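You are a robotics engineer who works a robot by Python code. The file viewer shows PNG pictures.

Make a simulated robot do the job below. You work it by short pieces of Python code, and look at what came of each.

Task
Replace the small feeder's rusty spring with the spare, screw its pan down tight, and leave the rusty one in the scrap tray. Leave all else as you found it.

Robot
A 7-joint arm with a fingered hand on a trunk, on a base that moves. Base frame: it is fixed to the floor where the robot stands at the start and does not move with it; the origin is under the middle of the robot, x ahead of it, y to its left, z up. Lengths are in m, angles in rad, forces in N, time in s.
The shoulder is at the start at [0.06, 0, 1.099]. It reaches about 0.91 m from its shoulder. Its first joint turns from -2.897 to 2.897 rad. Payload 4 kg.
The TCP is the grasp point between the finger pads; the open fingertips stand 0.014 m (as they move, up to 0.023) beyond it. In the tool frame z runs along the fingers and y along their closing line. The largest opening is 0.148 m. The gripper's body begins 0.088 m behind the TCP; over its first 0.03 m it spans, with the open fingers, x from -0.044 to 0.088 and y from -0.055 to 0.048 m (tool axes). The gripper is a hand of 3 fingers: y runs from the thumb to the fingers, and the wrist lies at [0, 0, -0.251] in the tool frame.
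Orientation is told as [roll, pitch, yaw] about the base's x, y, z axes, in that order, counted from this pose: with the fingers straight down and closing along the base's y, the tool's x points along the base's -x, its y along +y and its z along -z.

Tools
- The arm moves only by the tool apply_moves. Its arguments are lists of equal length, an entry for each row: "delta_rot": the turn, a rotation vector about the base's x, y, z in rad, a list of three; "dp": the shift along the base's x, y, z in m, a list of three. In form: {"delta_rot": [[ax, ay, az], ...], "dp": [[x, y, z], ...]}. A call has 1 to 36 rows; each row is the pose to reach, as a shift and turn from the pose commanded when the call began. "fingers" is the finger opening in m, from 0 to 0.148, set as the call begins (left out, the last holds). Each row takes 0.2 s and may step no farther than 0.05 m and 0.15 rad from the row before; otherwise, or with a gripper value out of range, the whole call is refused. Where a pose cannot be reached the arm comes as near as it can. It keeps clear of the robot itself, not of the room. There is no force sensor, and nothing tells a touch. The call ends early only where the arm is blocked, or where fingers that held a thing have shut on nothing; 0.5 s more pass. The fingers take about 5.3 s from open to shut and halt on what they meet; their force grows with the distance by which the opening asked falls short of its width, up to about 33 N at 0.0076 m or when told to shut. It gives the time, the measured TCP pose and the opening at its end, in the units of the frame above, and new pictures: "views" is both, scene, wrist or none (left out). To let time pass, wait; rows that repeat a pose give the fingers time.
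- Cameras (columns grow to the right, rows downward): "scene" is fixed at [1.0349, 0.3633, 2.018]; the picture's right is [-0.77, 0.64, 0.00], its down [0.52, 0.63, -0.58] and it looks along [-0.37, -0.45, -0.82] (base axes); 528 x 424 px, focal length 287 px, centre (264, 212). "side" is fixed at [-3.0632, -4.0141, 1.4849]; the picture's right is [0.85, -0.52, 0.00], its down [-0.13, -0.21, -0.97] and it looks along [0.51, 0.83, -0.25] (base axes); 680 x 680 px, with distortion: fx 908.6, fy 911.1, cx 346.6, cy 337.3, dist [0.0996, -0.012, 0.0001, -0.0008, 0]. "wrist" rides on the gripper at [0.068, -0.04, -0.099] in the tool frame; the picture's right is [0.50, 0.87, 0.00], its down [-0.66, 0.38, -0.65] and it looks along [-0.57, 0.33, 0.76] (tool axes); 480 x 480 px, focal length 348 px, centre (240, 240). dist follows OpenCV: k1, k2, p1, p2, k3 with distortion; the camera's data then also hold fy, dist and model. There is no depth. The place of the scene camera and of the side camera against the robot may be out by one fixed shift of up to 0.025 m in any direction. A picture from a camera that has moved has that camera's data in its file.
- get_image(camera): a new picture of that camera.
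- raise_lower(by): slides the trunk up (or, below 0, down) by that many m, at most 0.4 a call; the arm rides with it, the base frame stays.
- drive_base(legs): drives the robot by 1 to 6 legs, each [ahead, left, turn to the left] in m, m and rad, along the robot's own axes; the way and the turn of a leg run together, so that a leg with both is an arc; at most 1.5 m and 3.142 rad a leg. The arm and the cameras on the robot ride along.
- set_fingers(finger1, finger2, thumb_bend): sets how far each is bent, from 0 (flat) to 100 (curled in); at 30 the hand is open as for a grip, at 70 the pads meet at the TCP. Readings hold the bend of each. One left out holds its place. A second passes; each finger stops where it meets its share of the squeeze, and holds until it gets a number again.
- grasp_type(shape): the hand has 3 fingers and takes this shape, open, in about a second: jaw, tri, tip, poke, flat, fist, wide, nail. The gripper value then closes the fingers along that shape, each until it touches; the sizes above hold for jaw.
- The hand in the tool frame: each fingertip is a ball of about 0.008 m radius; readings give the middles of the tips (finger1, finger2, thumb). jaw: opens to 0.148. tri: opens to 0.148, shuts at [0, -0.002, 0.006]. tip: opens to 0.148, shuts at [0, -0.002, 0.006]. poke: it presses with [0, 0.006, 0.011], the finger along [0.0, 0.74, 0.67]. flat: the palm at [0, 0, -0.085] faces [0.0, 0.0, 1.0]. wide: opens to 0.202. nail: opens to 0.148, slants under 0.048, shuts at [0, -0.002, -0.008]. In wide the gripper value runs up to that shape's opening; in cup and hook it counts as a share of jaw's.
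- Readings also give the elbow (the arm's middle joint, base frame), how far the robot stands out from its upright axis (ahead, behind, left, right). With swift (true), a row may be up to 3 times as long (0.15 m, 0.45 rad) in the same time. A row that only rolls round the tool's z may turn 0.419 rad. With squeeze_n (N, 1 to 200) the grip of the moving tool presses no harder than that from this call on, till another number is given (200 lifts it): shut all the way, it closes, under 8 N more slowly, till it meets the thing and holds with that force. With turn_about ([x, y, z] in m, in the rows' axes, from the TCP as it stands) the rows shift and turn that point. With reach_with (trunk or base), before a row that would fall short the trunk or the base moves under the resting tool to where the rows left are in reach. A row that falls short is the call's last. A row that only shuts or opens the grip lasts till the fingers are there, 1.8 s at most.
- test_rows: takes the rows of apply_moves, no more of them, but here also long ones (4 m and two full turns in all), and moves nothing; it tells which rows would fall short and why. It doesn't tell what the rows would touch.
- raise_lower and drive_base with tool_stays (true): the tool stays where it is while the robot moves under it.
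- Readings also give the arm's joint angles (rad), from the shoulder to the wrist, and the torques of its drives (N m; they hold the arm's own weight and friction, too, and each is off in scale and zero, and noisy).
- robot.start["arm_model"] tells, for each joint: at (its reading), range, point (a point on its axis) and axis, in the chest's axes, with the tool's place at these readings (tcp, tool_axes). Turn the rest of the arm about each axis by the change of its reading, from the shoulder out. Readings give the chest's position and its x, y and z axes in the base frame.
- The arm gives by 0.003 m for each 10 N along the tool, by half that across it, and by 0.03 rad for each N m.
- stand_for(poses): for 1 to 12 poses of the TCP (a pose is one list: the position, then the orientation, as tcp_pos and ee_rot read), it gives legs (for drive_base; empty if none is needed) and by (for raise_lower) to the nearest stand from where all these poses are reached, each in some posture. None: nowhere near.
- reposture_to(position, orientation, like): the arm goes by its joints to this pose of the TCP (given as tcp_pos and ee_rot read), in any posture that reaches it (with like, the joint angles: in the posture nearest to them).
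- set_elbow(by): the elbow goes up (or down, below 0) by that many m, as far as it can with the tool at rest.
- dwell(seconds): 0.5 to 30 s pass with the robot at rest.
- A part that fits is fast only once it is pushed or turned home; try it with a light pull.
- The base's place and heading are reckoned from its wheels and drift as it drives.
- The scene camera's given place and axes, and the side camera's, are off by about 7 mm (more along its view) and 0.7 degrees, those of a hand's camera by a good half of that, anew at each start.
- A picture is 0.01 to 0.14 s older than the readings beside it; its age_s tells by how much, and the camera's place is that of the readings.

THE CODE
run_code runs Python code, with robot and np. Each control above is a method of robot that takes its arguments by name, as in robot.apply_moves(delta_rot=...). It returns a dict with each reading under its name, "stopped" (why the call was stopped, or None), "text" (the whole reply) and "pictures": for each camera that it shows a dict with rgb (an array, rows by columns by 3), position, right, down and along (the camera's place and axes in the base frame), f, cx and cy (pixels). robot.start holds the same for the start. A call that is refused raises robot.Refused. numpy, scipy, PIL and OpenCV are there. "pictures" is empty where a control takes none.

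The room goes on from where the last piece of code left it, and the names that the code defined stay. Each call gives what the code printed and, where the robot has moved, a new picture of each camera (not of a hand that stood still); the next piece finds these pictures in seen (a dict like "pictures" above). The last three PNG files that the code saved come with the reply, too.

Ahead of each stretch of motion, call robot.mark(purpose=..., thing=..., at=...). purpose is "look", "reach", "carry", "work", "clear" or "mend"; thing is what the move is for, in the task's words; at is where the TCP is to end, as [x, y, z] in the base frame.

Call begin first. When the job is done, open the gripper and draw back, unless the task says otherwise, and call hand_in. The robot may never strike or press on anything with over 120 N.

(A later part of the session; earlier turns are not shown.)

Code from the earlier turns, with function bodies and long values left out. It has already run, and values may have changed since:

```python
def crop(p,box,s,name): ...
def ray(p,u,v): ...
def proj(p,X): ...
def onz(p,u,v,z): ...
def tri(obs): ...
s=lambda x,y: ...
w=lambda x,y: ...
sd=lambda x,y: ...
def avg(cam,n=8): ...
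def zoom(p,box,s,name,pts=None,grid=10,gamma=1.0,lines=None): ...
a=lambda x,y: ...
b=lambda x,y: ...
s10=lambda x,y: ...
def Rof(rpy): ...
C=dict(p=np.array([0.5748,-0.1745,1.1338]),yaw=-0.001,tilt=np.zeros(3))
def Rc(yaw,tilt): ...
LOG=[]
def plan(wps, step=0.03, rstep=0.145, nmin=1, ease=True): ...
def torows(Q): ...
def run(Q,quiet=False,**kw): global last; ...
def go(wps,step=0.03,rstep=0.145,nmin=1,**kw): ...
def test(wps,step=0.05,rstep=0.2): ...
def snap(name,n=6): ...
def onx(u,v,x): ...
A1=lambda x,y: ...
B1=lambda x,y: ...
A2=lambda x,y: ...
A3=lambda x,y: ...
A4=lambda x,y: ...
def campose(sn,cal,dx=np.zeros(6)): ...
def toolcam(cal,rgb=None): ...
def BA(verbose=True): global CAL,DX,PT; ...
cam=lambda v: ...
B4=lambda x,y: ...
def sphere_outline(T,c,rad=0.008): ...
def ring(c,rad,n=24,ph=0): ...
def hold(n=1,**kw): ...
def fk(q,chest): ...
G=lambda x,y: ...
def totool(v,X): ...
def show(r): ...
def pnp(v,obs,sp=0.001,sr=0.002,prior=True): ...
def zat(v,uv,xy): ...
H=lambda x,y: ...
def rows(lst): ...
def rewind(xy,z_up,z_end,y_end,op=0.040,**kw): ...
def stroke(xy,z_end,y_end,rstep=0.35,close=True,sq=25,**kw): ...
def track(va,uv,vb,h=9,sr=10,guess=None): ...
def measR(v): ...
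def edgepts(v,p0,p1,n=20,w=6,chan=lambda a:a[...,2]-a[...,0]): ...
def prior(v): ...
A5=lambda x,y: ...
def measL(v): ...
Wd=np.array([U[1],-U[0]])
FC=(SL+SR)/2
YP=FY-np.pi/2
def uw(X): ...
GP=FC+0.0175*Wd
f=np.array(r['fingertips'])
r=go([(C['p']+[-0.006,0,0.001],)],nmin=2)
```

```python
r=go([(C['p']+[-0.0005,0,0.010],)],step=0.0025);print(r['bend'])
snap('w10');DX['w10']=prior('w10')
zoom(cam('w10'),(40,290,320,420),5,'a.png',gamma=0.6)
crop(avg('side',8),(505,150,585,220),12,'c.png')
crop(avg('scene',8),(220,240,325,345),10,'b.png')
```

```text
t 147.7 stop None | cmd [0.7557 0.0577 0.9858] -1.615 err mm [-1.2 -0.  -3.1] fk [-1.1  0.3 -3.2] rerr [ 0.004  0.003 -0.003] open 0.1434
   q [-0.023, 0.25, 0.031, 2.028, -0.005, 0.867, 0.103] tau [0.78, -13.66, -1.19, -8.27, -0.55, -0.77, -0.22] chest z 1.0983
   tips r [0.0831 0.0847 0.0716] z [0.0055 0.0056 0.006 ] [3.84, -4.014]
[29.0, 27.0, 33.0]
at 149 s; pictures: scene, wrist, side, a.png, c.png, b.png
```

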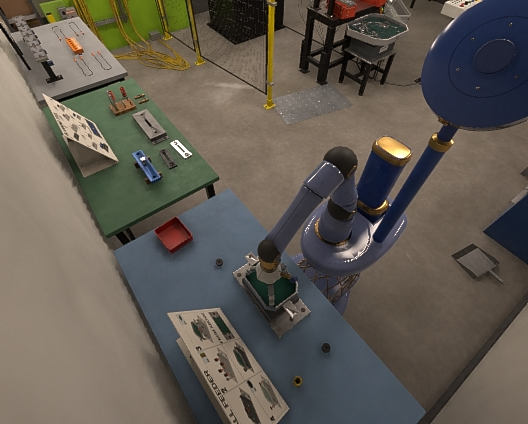

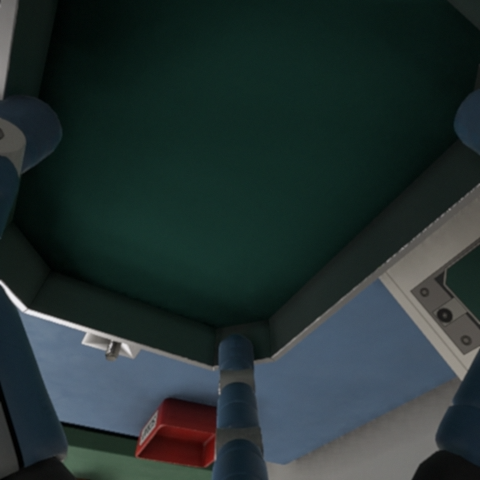

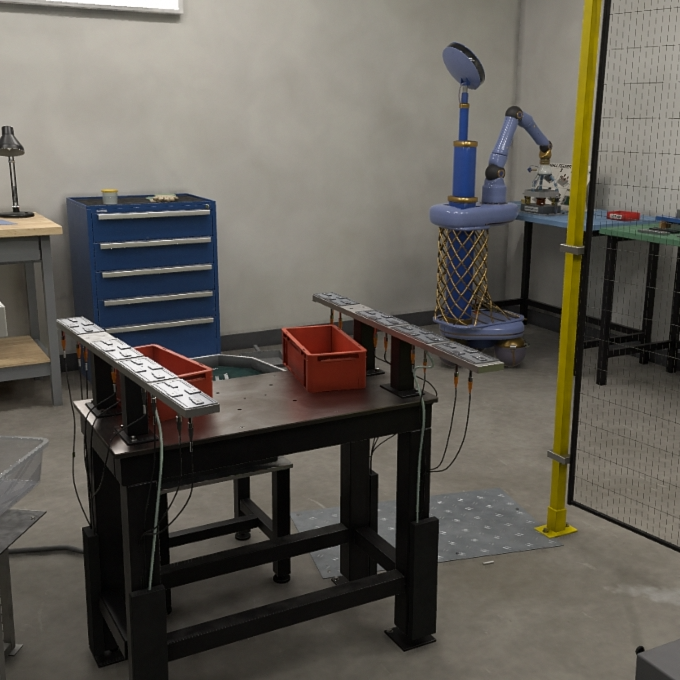

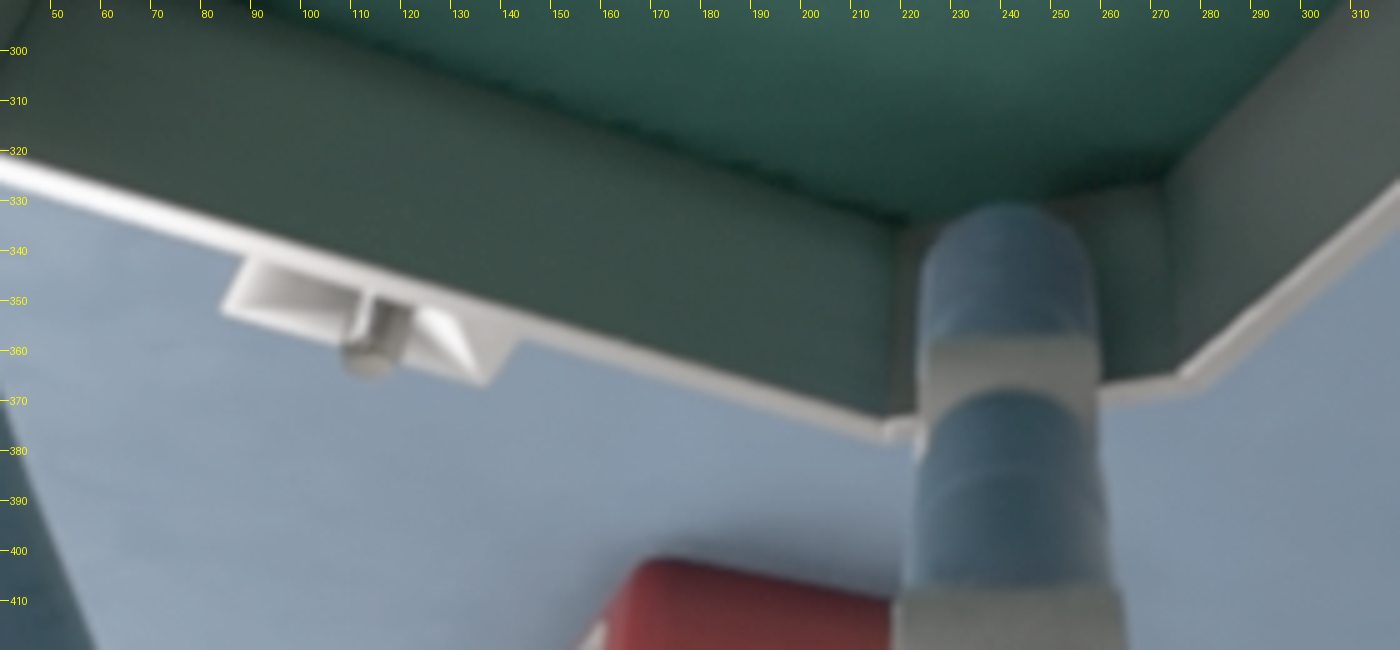

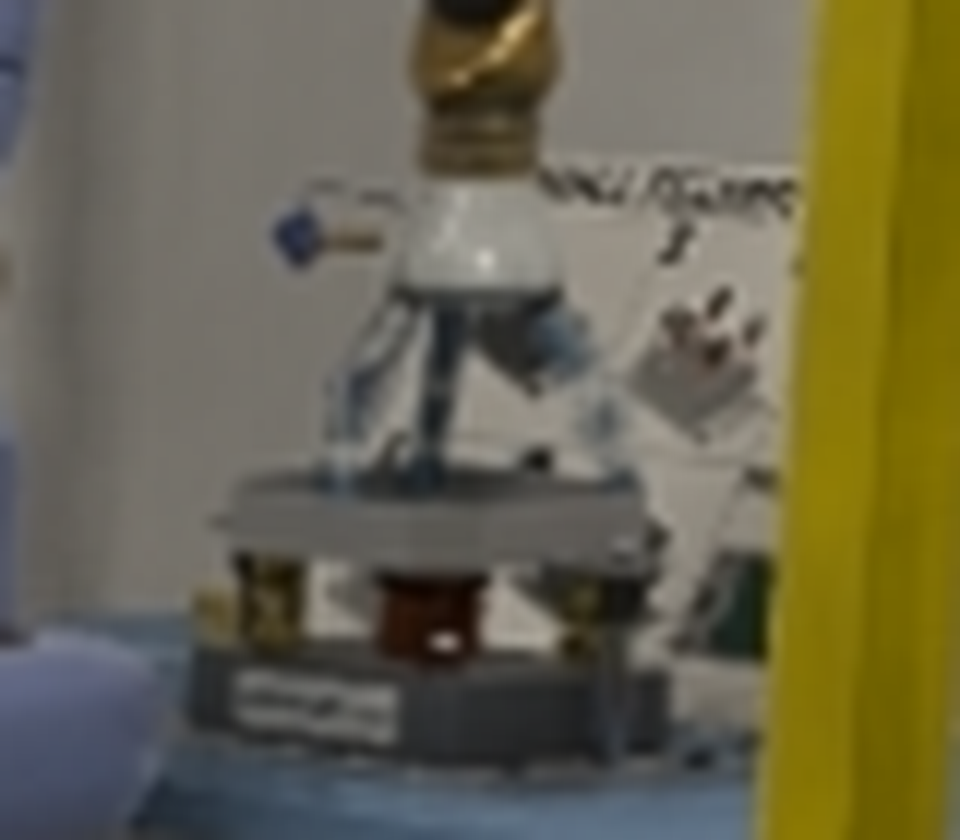

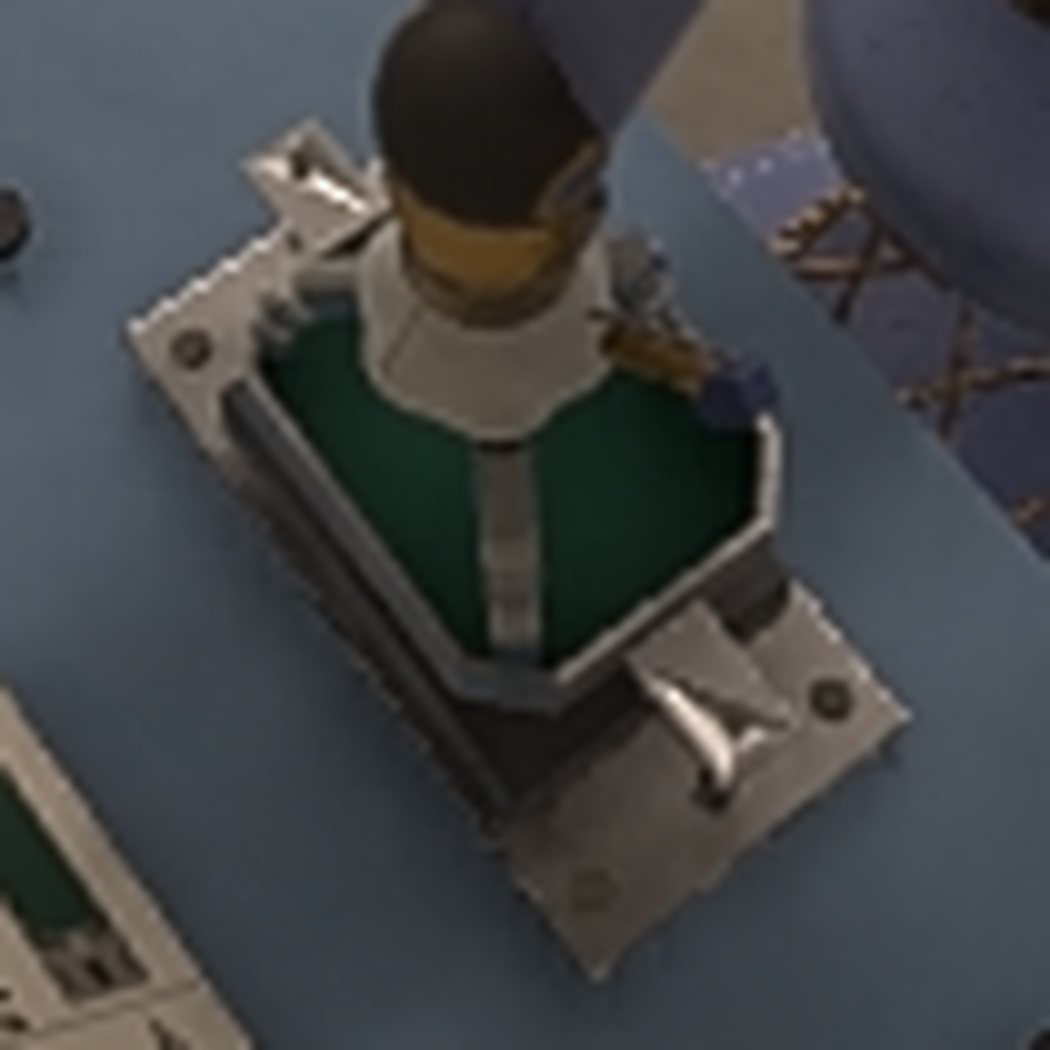

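```python
snap('w11',3);DX['w11']=prior('w11')
zoom(cam('w11'),(40,290,320,420),5,'a.png',gamma=0.6)
zoom(cam('w7'),(40,290,320,420),5,'b.png',gamma=0.6)
zoom(cam('w11'),(0,0,480,480),2,'c.png',gamma=0.6,grid=20)
for c_,r_ in LOG[-3:]: print(r_['text'],'\n')
```

```text
t: 142.6
tcp_pos: [0.759, 0.0563, 0.9769]
ee_rot: [-0.005, 0.004, -1.616]
opening: 0.1432
shape: wide
bend: [28.0, 30.0, 32.0]
fingertips: [[0.0721, 0.0413, 0.006], [-0.072, 0.041, 0.0049], [0.0001, -0.0737, 0.0068]]
joint angles: [-0.017, 0.276, 0.03, 2.018, -0.002, 0.857, 0.091]
joint torques: [0.96, -10.94, -0.7, -9.28, -0.35, -2.67, -0.14]
elbow: [0.495, 0.039, 1.4133]
joints allow a turn about the tool's z of: [3.84, -4.014]
trunk travel left (down, up): [-0.534, 0.056]
robot x, y, heading: [0.3067, 0.0367, 0.001]
stands out: [0.506, 0.32, 0.328, 0.283]
chest position: [0.3058, 0.0379, 1.0991]
chest axes: [[1.0, -0.0009, 0.0011], [0.0009, 1.0, 0.0], [-0.0011, 0.0, 1.0]] 

t: 143.9
tcp_pos: [0.7562, 0.0575, 0.9763]
ee_rot: [-0.011, 0.0, -1.607]
opening: 0.1363
shape: wide
bend: [30.0, 27.0, 33.0]
fingertips: [[0.0701, 0.043, 0.0009], [-0.0726, 0.0419, 0.0064], [-0.0002, -0.0718, 0.0068]]
joint angles: [-0.024, 0.267, 0.031, 2.026, -0.01, 0.857, 0.096]
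joint torques: [1.78, -12.69, -1.74, -6.11, -0.69, -0.87, 0.06]
elbow: [0.4915, 0.0422, 1.4151]
joints allow a turn about the tool's z of: [3.84, -4.014]
trunk travel left (down, up): [-0.534, 0.056]
robot x, y, heading: [0.307, 0.0368, 0.001]
stands out: [0.507, 0.32, 0.328, 0.284]
chest position: [0.3078, 0.0377, 1.0983]
chest axes: [[1.0, -0.0007, 0.0001], [0.0007, 1.0, -0.0004], [-0.0001, 0.0004, 1.0]] 

t: 147.7
tcp_pos: [0.7545, 0.0577, 0.9827]
ee_rot: [-0.005, 0.005, -1.618]
opening: 0.1434
shape: wide
bend: [29.0, 27.0, 33.0]
fingertips: [[0.0712, 0.0428, 0.0055], [-0.0729, 0.0431, 0.0056], [0.0, -0.0716, 0.006]]
joint angles: [-0.023, 0.25, 0.031, 2.028, -0.005, 0.867, 0.103]
joint torques: [0.78, -13.66, -1.19, -8.27, -0.55, -0.77, -0.22]
elbow: [0.4864, 0.0424, 1.4148]
joints allow a turn about the tool's z of: [3.84, -4.014]
trunk travel left (down, up): [-0.534, 0.056]
robot x, y, heading: [0.3068, 0.0367, -0.001]
stands out: [0.504, 0.32, 0.328, 0.283]
chest position: [0.3077, 0.0375, 1.0983]
chest axes: [[1.0, -0.0009, 0.0], [0.0009, 1.0, -0.0002], [0.0001, 0.0002, 1.0]]
at 151 s; pictures: a.png, b.png, c.png
```

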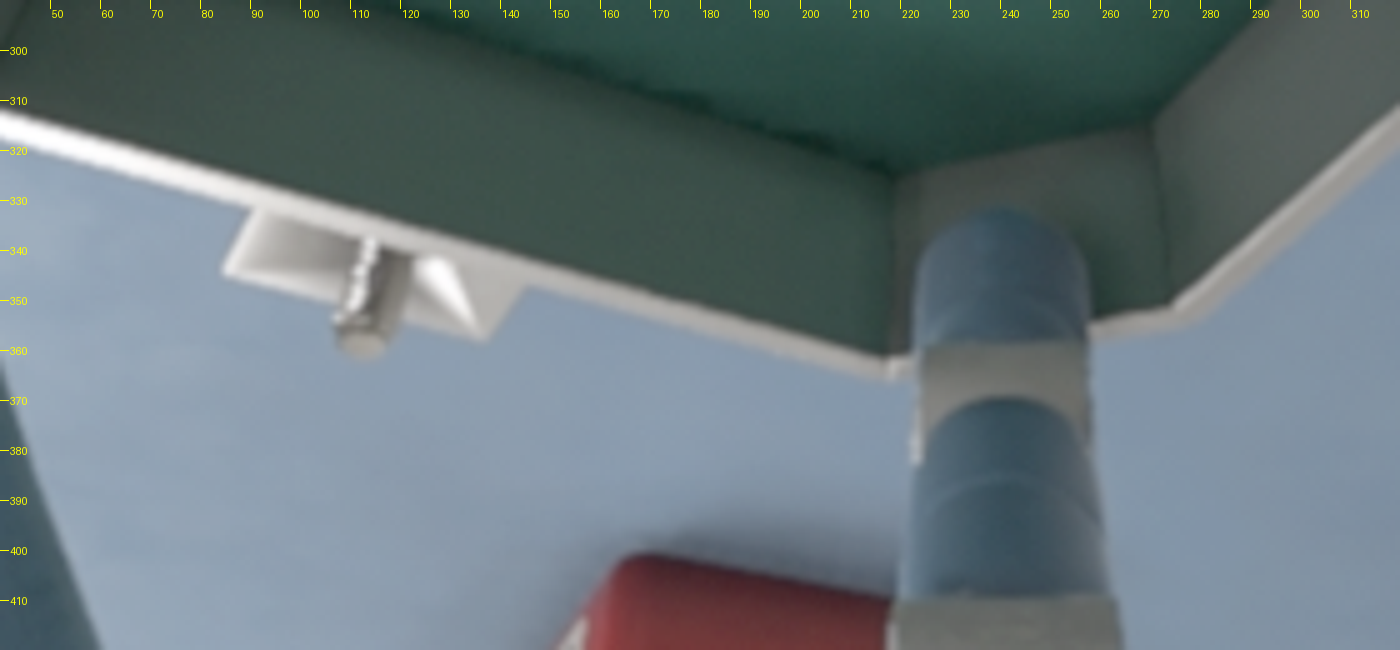

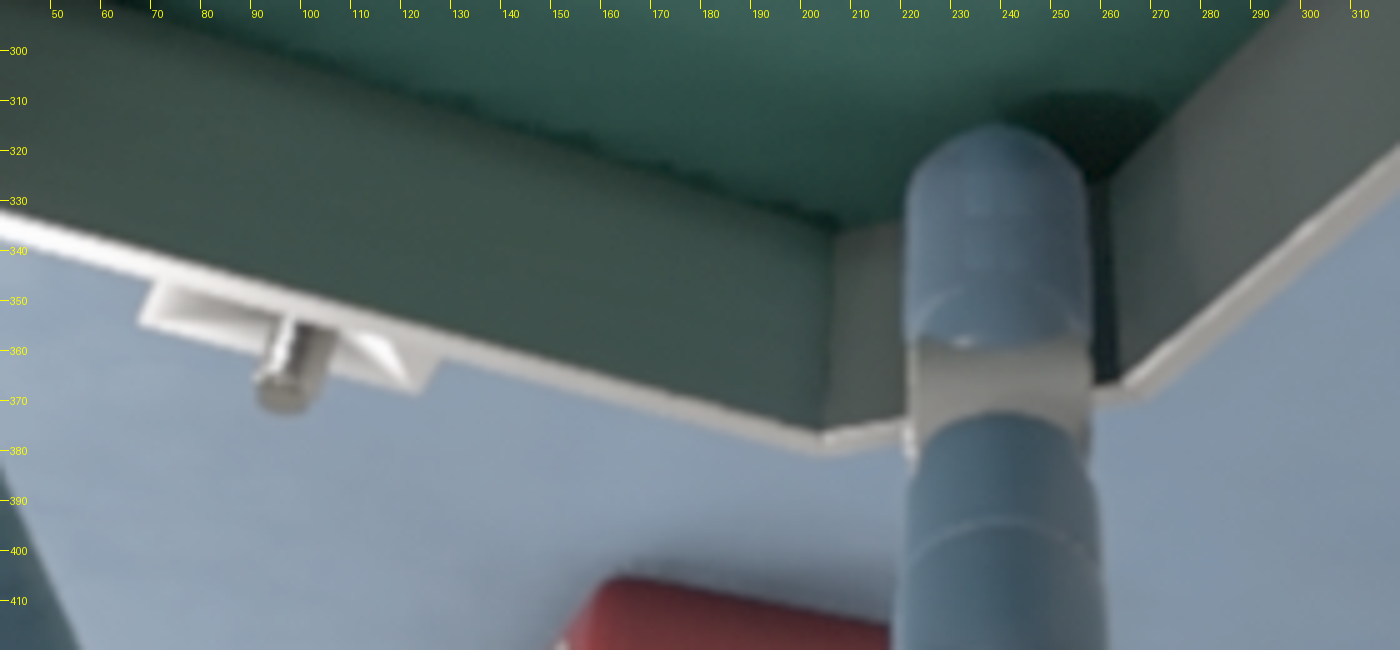

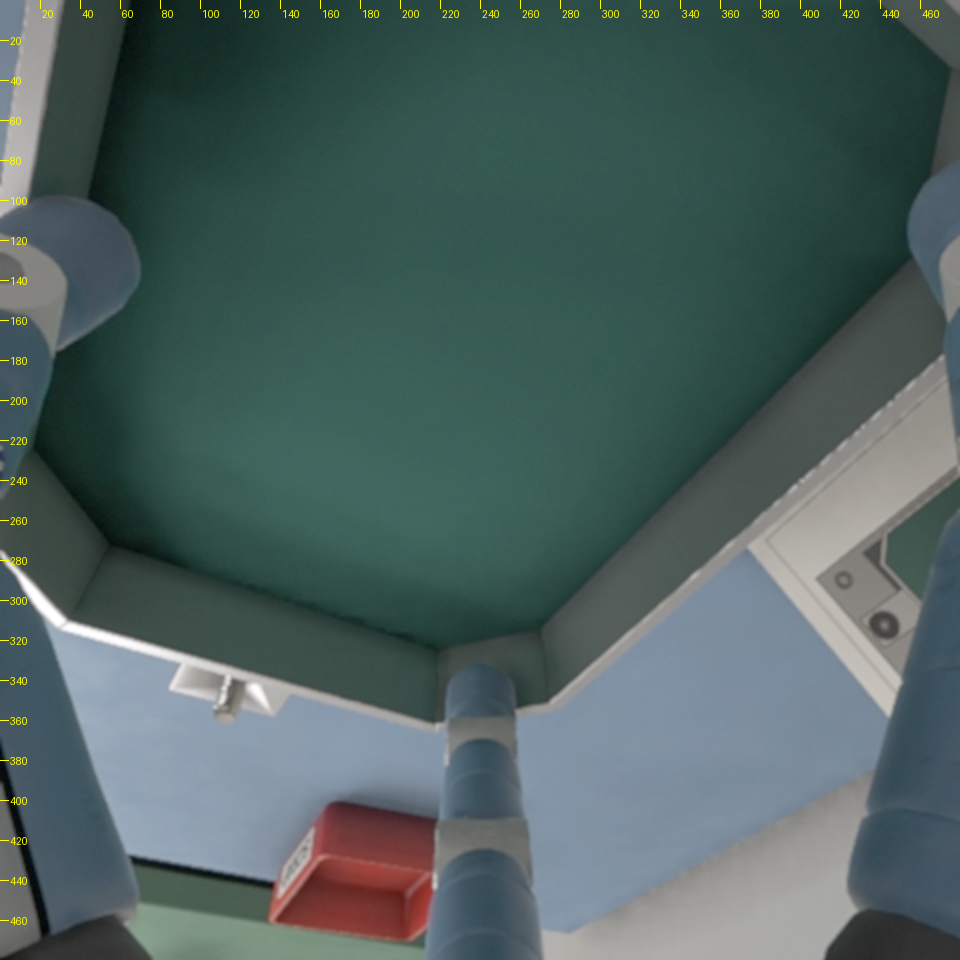

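```python
GP=FC+0.018*Wd
robot.mark(purpose="mend",thing="small feeder's pan",at=[GP[0],GP[1],0.971])
p0=C['p'].copy()
run(rows([(p0+[0.001,0,0.0005],YP),(p0+[0.003,0,0.001],YP),(p0+[0.005,0,0.002],YP),(np.r_[GP,0.989],YP),(np.r_[GP,0.991],YP),(np.r_[GP,0.995],YP),(np.r_[GP,1.001],YP)]),fingers=0.134)
r=hold(1,fingers=0.202)
r=go([(np.r_[GP,0.971],)],step=0.005)
snap('w12');DX['w12']=prior('w12')
zoom(cam('w12'),(40,290,320,450),5,'a.png',gamma=0.6)
crop(avg('scene',8),(220,240,325,345),10,'b.png')
```

```text
t 153.2 stop None | cmd [0.7627 0.0577 1.001 ] -1.615 err mm [ 1.3 -0.5  0.3] fk [ 0.1 -0.8  0.2] rerr [-0.    -0.003  0.004] open 0.1328
   q [-0.023, 0.237, 0.03, 1.979, -0.009, 0.923, 0.098] tau [0.55, -11.02, -0.47, -5.12, -0.07, -0.01, -0.02] chest z 1.0983
   tips r [0.0734 0.0753 0.0748] z [0.0053 0.0064 0.0061] [3.84, -4.014]
t 154.3 stop None | cmd [0.7627 0.0577 1.001 ] -1.615 err mm [ 1.4 -0.6  0. ] fk [ 0.  -0.8 -0.6] rerr [-0.    -0.001  0.004] open 0.202
   q [-0.023, 0.239, 0.03, 1.979, -0.009, 0.923, 0.098] tau [0.29, -11.11, -0.74, -5.09, -0.04, -0.09, 0.0] chest z 1.0983
   tips r [0.1098 0.11   0.1096] z [-0.0115 -0.0115 -0.0125] [3.84, -4.014]
t 155.9 stop None | cmd [0.7627 0.0577 0.971 ] -1.615 err mm [ 1.  -0.2 -0.4] fk [ 1.1 -0.2 -0.3] rerr [ 0.001 -0.002  0.003] open 0.202
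   q [-0.024, 0.29, 0.03, 2.014, -0.01, 0.836, 0.101] tau [0.35, -11.53, -0.74, -4.6, -0.1, -0.1, 0.02] chest z 1.0983
   tips r [0.1098 0.11   0.1096] z [-0.0115 -0.0115 -0.0125] [3.84, -4.014]
at 156 s; pictures: scene, wrist, side, a.png, b.png
```

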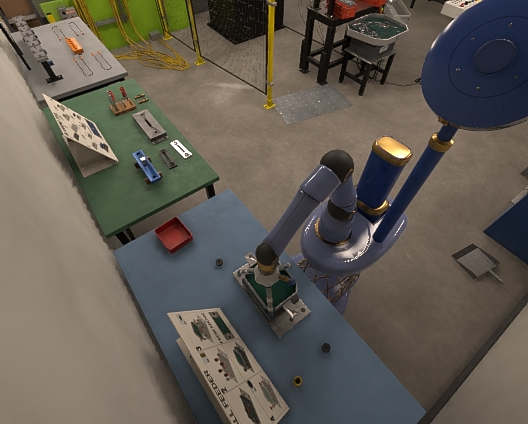

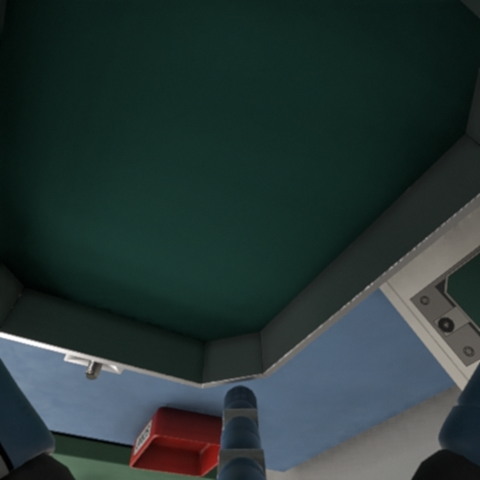

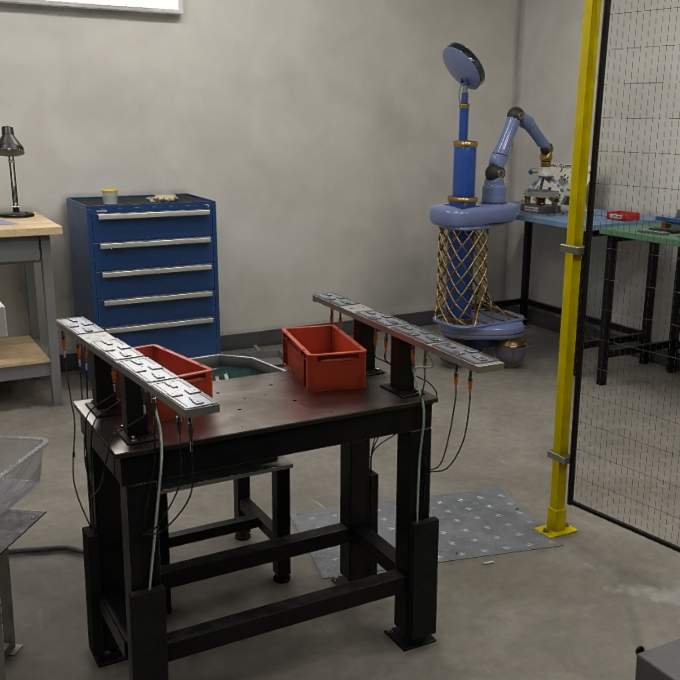

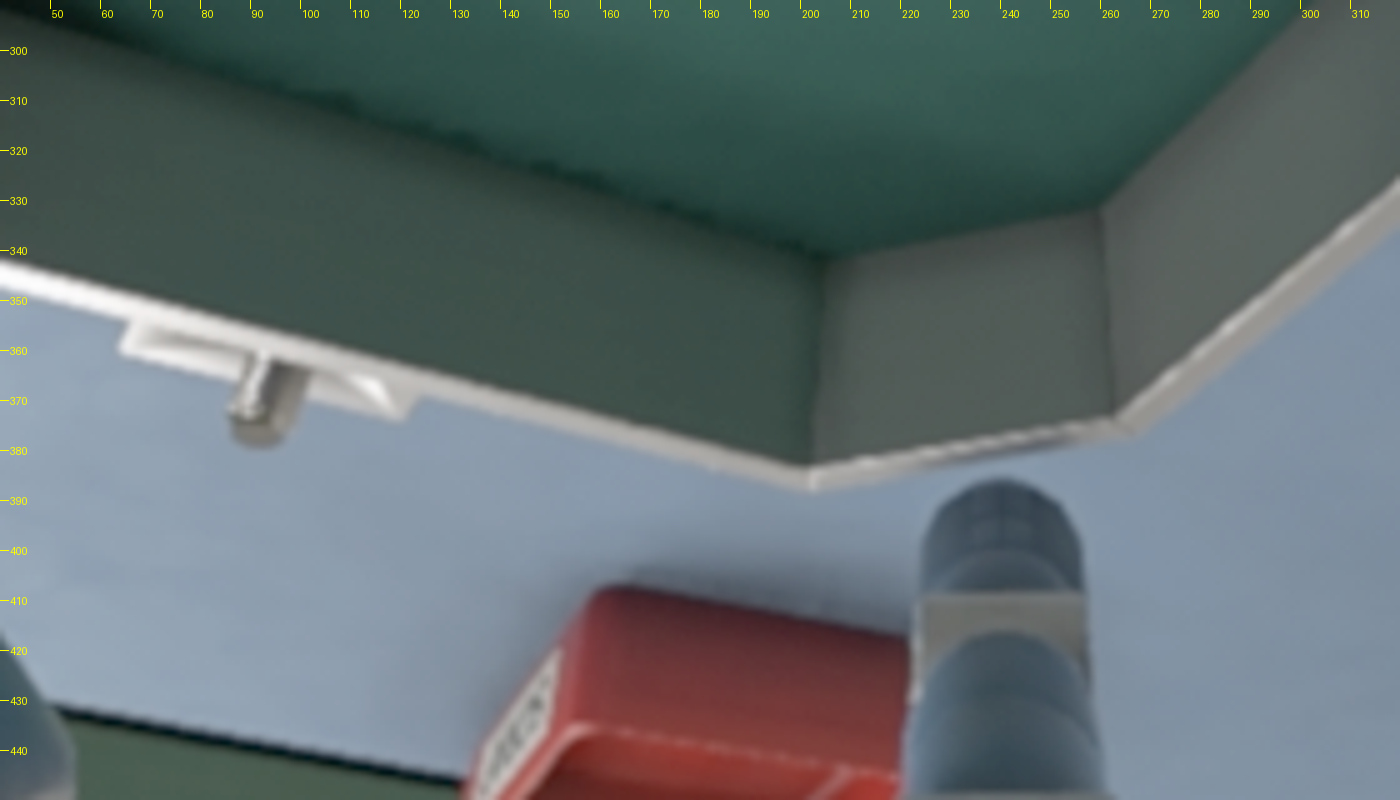

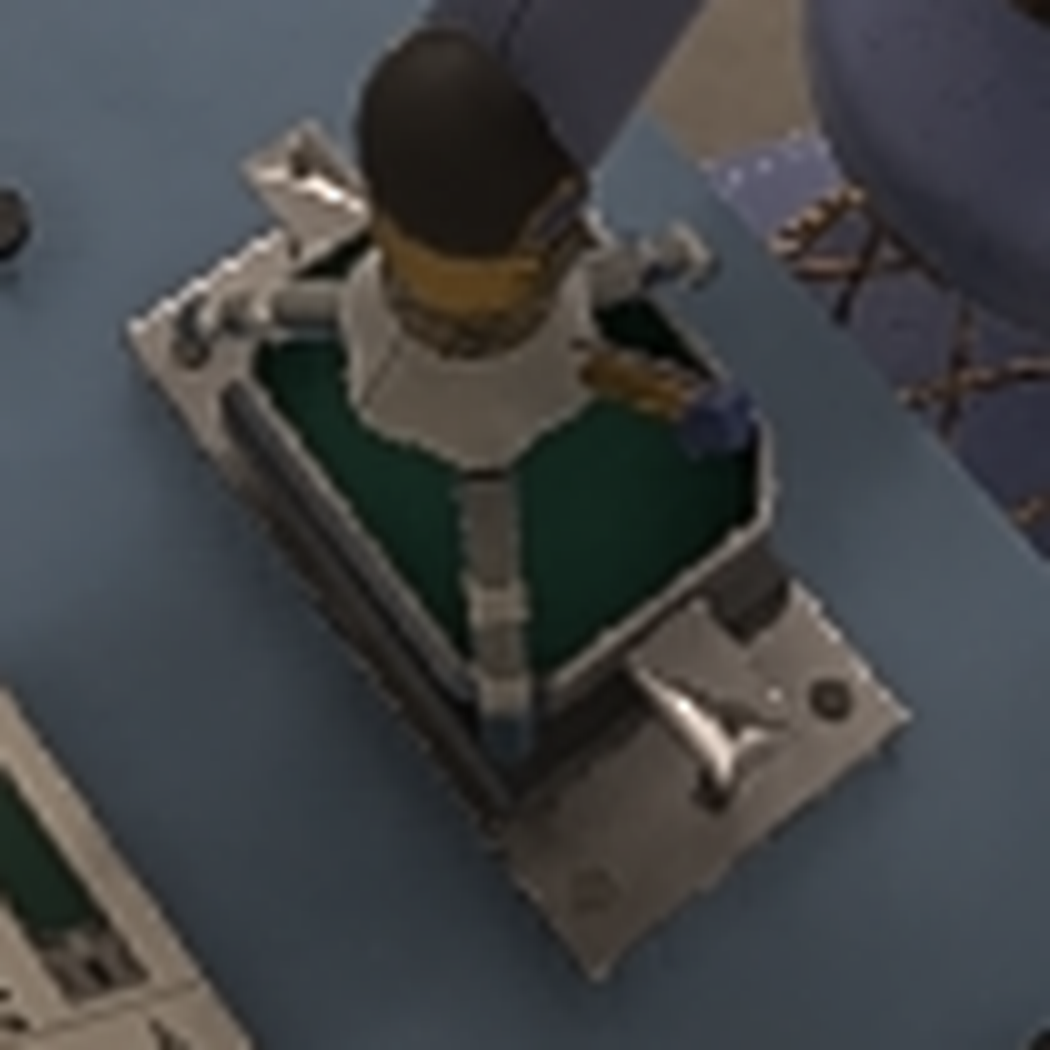

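```python
go([(np.r_[GP-[0.001,0],0.968],)])
r=hold(1,fingers=0.0,squeeze_n=33);print(r['bend'])
snap('w13',3);DX['w13']=prior('w13')
zoom(cam('w13'),(40,290,320,450),5,'a.png',gamma=0.6)
crop(avg('side',4),(505,150,585,220),12,'c.png')
```

```text
t 156.4 stop None | cmd [0.7617 0.0577 0.968 ] -1.615 err mm [0.5 1.7 0.7] fk [1.4 0.6 0.9] rerr [ 0.001 -0.003  0.003] open 0.202
   q [-0.026, 0.291, 0.03, 2.019, -0.01, 0.829, 0.103] tau [0.09, -11.77, -0.41, -4.53, -0.07, -0.16, 0.02] chest z 1.0983
   tips r [0.1098 0.11   0.1096] z [-0.0115 -0.0115 -0.0125] [3.84, -4.014]
t 157.7 stop None | cmd [0.7617 0.0577 0.968 ] -1.615 err mm [ 1.2 -0.6  2.4] fk [0.8 0.1 1.7] rerr [-0.    -0.001  0.004] open 0.184
   q [-0.026, 0.29, 0.03, 2.018, -0.012, 0.833, 0.103] tau [-0.26, -9.99, -0.44, -3.07, 0.07, 0.17, 0.0] chest z 1.0984
   tips r [0.0959 0.098  0.0962] z [-0.0056 -0.0046 -0.0049] [3.84, -4.014]
[18.0, 16.0, 12.0]
at 158 s; pictures: scene, wrist, side, a.png, c.png
```

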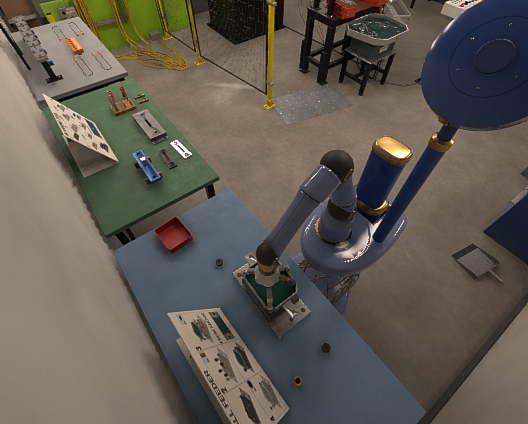

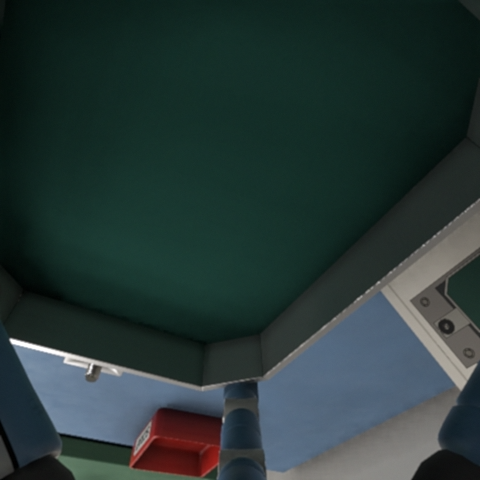

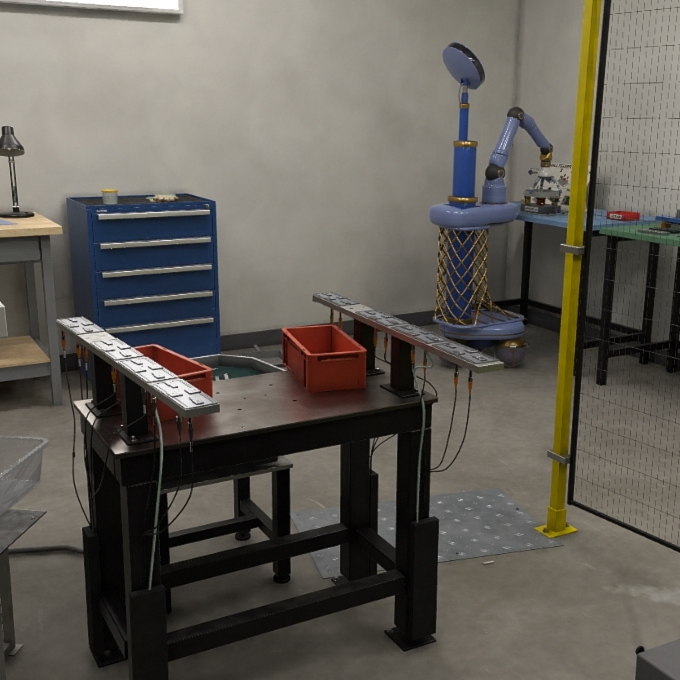

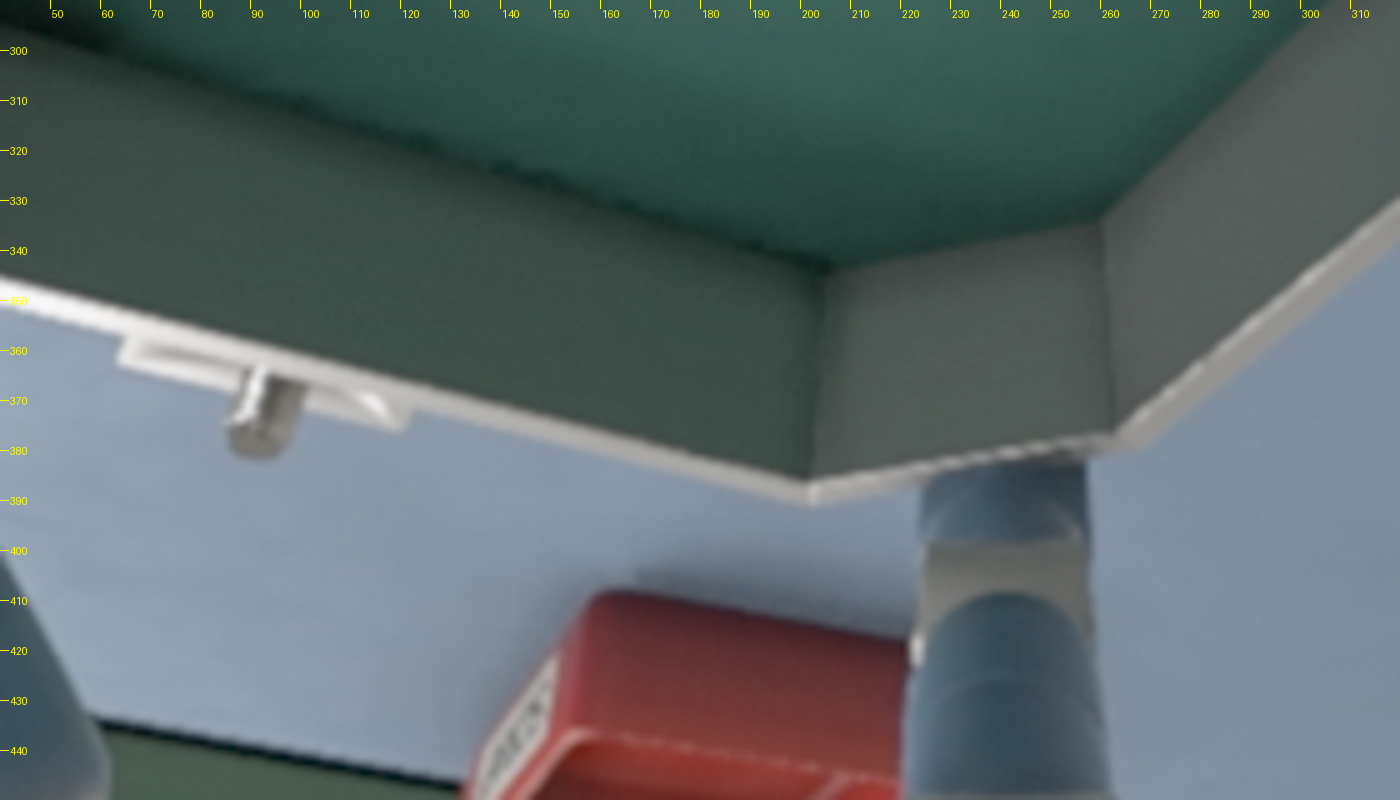

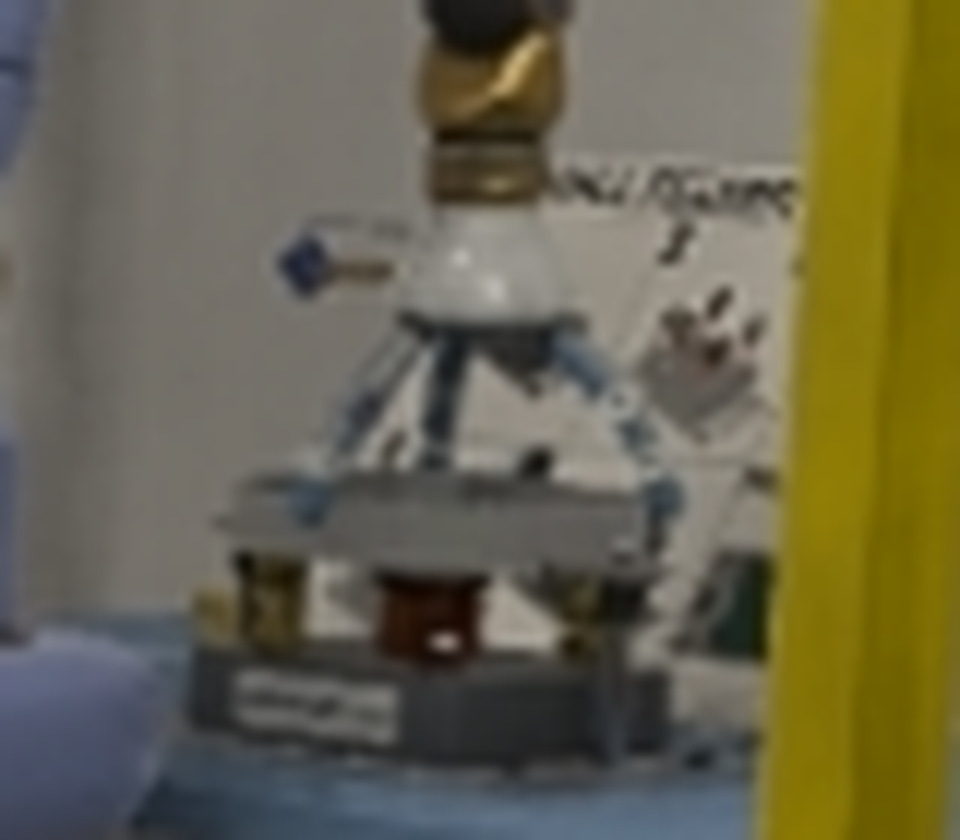

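```python
robot.mark(purpose="carry",thing="small feeder's pan",at=[0.708,-0.31,0.87])
r=go([(C['p']+[0.0005,0,0.012],)],step=0.003);print(r['bend'])
snap('w14',3);DX['w14']=prior('w14')
PF=[(40+812/5,290+492/5),(40+1125/5,290+440/5),(40+125/5,290+355/5),(468,137),(21,292)]
def slip(v,ref='w13'): print(np.round([np.array(track(ref,uv,v,8,14))-uv for uv in PF],1).tolist())
slip('w14')
zoom(cam('w14'),(40,290,320,450),5,'a.png',gamma=0.6)
crop(avg('side',4),(505,150,585,220),12,'c.png')
```

```text
t 159.3 stop None | cmd [0.7622 0.0577 0.98  ] -1.615 err mm [ 1.5  0.9 -1.9] fk [ 1.5 -0.3 -0.9] rerr [ 0.001 -0.006  0.003] open 0.18
   q [-0.024, 0.272, 0.03, 2.009, -0.01, 0.855, 0.101] tau [0.26, -14.18, -0.67, -6.89, -0.1, -0.03, 0.01] chest z 1.0983
   tips r [0.0961 0.0973 0.0978] z [-0.0042 -0.0049 -0.0037] [3.84, -4.014]
[18.0, 17.0, 9.0]
[[0.2, -2.4], [0.4, -2.7], [0.9, -2.6], [-1.0, -1.8], [0.3, -2.8]]
at 159 s; pictures: scene, wrist, side, a.png, c.png
```

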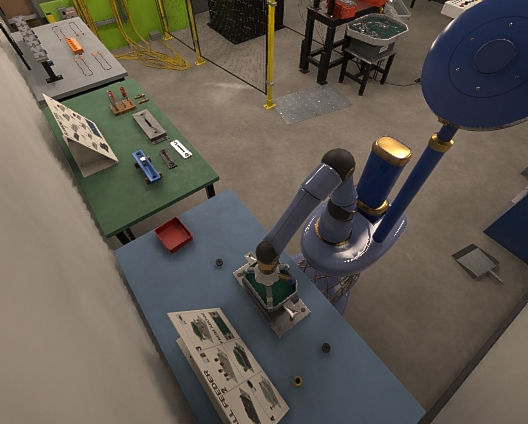

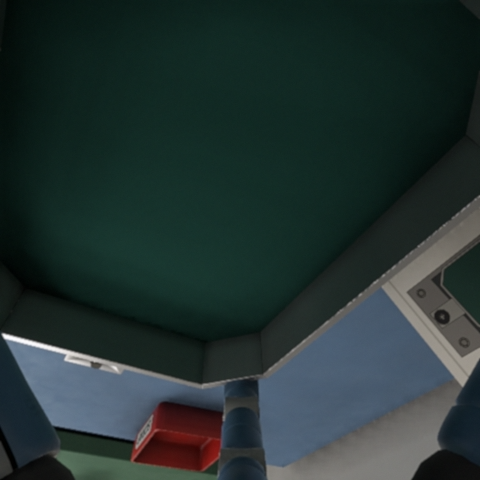

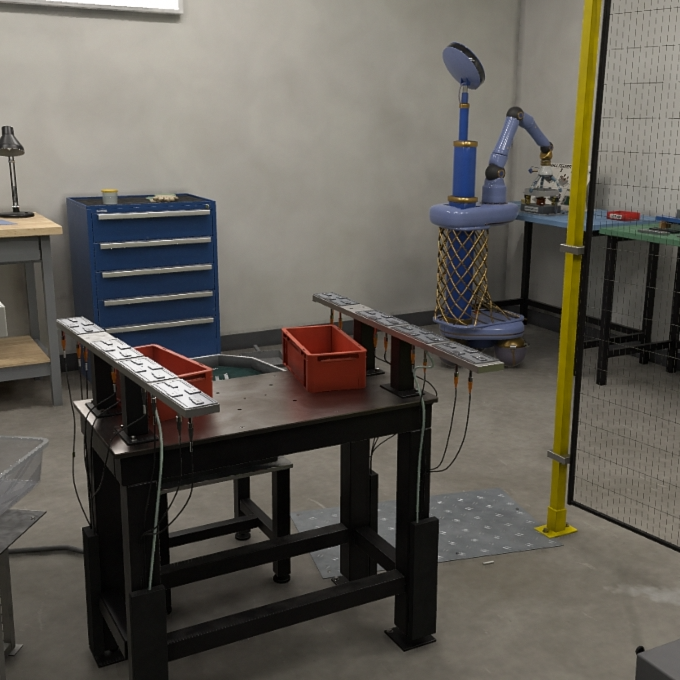

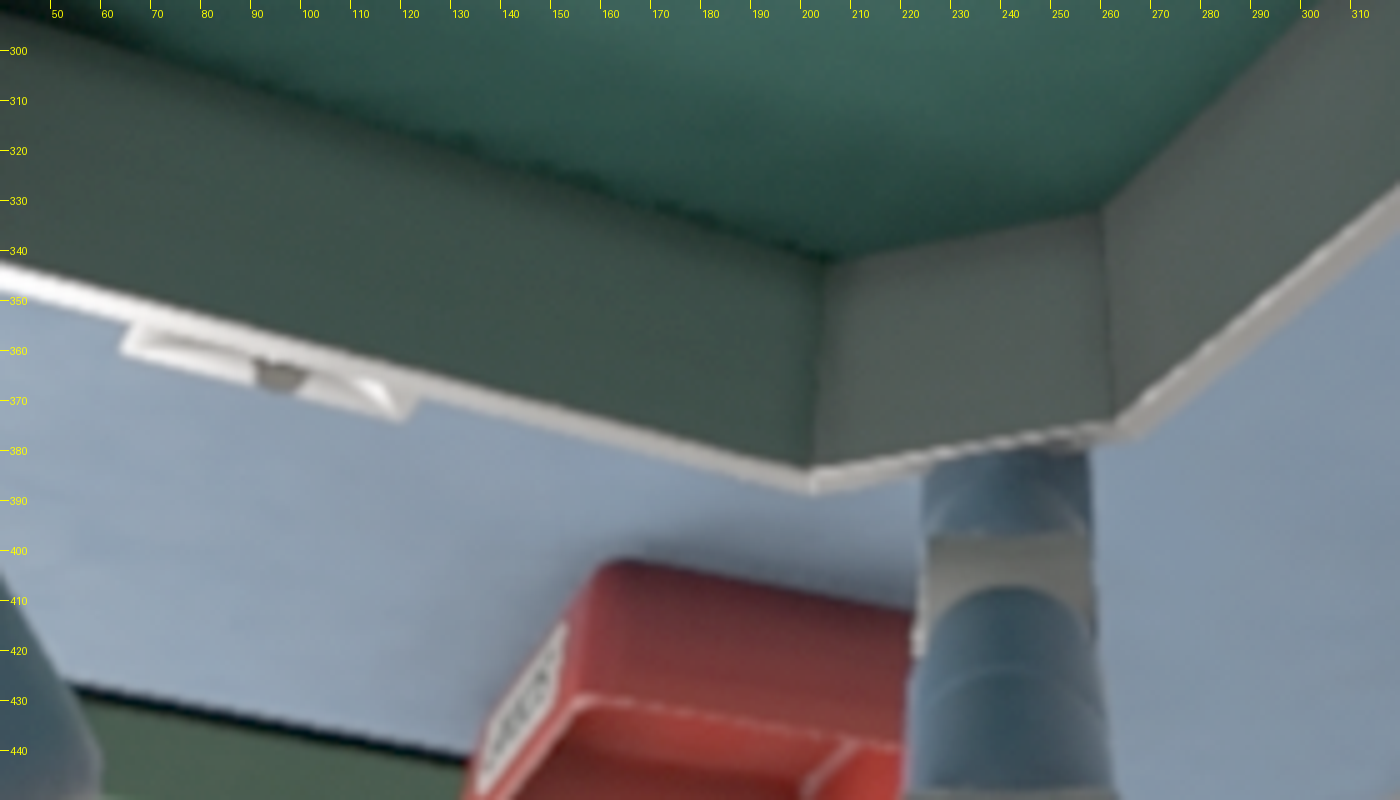

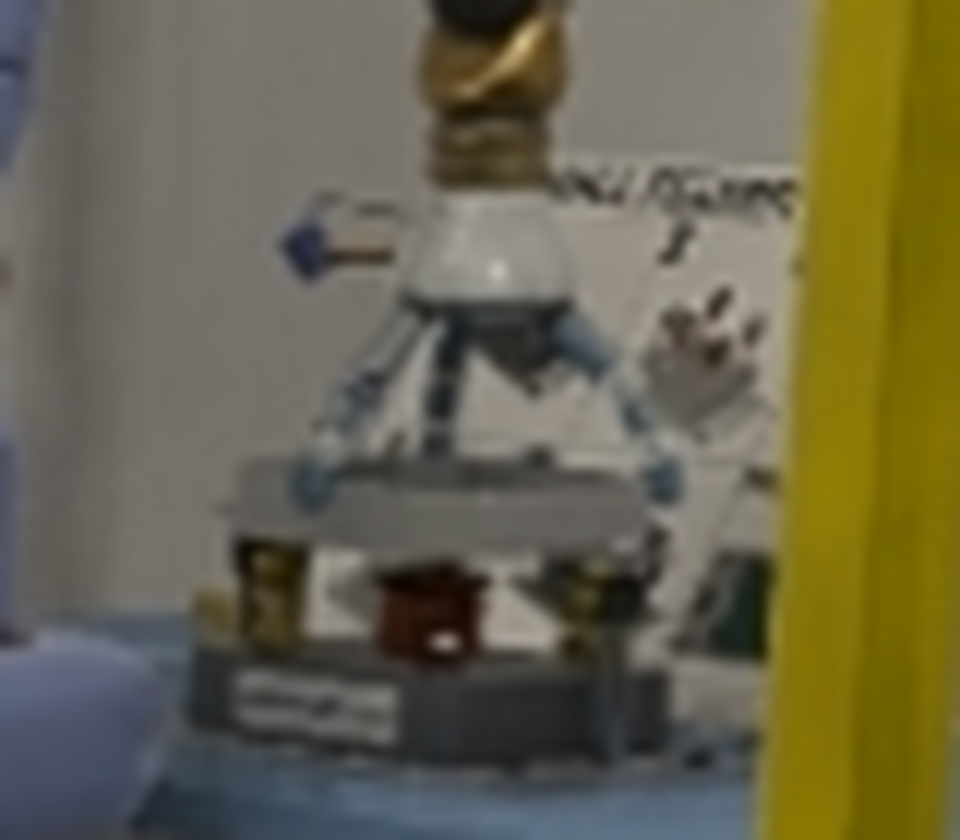

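```python
LIFT=C['p'].copy()
r=go([(C['p']+[0,0,0.028],)],step=0.005);print(r['bend'])
snap('w15',3);DX['w15']=prior('w15');slip('w15')
crop(avg('side',6),(505,150,585,220),12,'c.png')
crop(avg('scene',6),(220,230,325,345),9,'b.png')
```

```text
t 160.9 stop None | cmd [0.7622 0.0577 1.008 ] -1.615 err mm [ 0.8 -0.3  0.7] fk [ 1.1 -0.9  0.4] rerr [-0.    -0.005  0.004] open 0.1806
   q [-0.023, 0.225, 0.03, 1.97, -0.009, 0.942, 0.098] tau [0.45, -12.78, -0.61, -6.94, -0.07, 0.08, 0.0] chest z 1.0983
   tips r [0.096  0.0965 0.0983] z [-0.0044 -0.0048 -0.0052] [2.967, -4.014]
[18.0, 17.0, 8.0]
[[10.6, 13.2], [-1.0, -3.3], [-1.1, -2.1], [-3.2, -3.2], [-1.2, -2.4]]
at 161 s; pictures: scene, wrist, side, c.png, b.png
```

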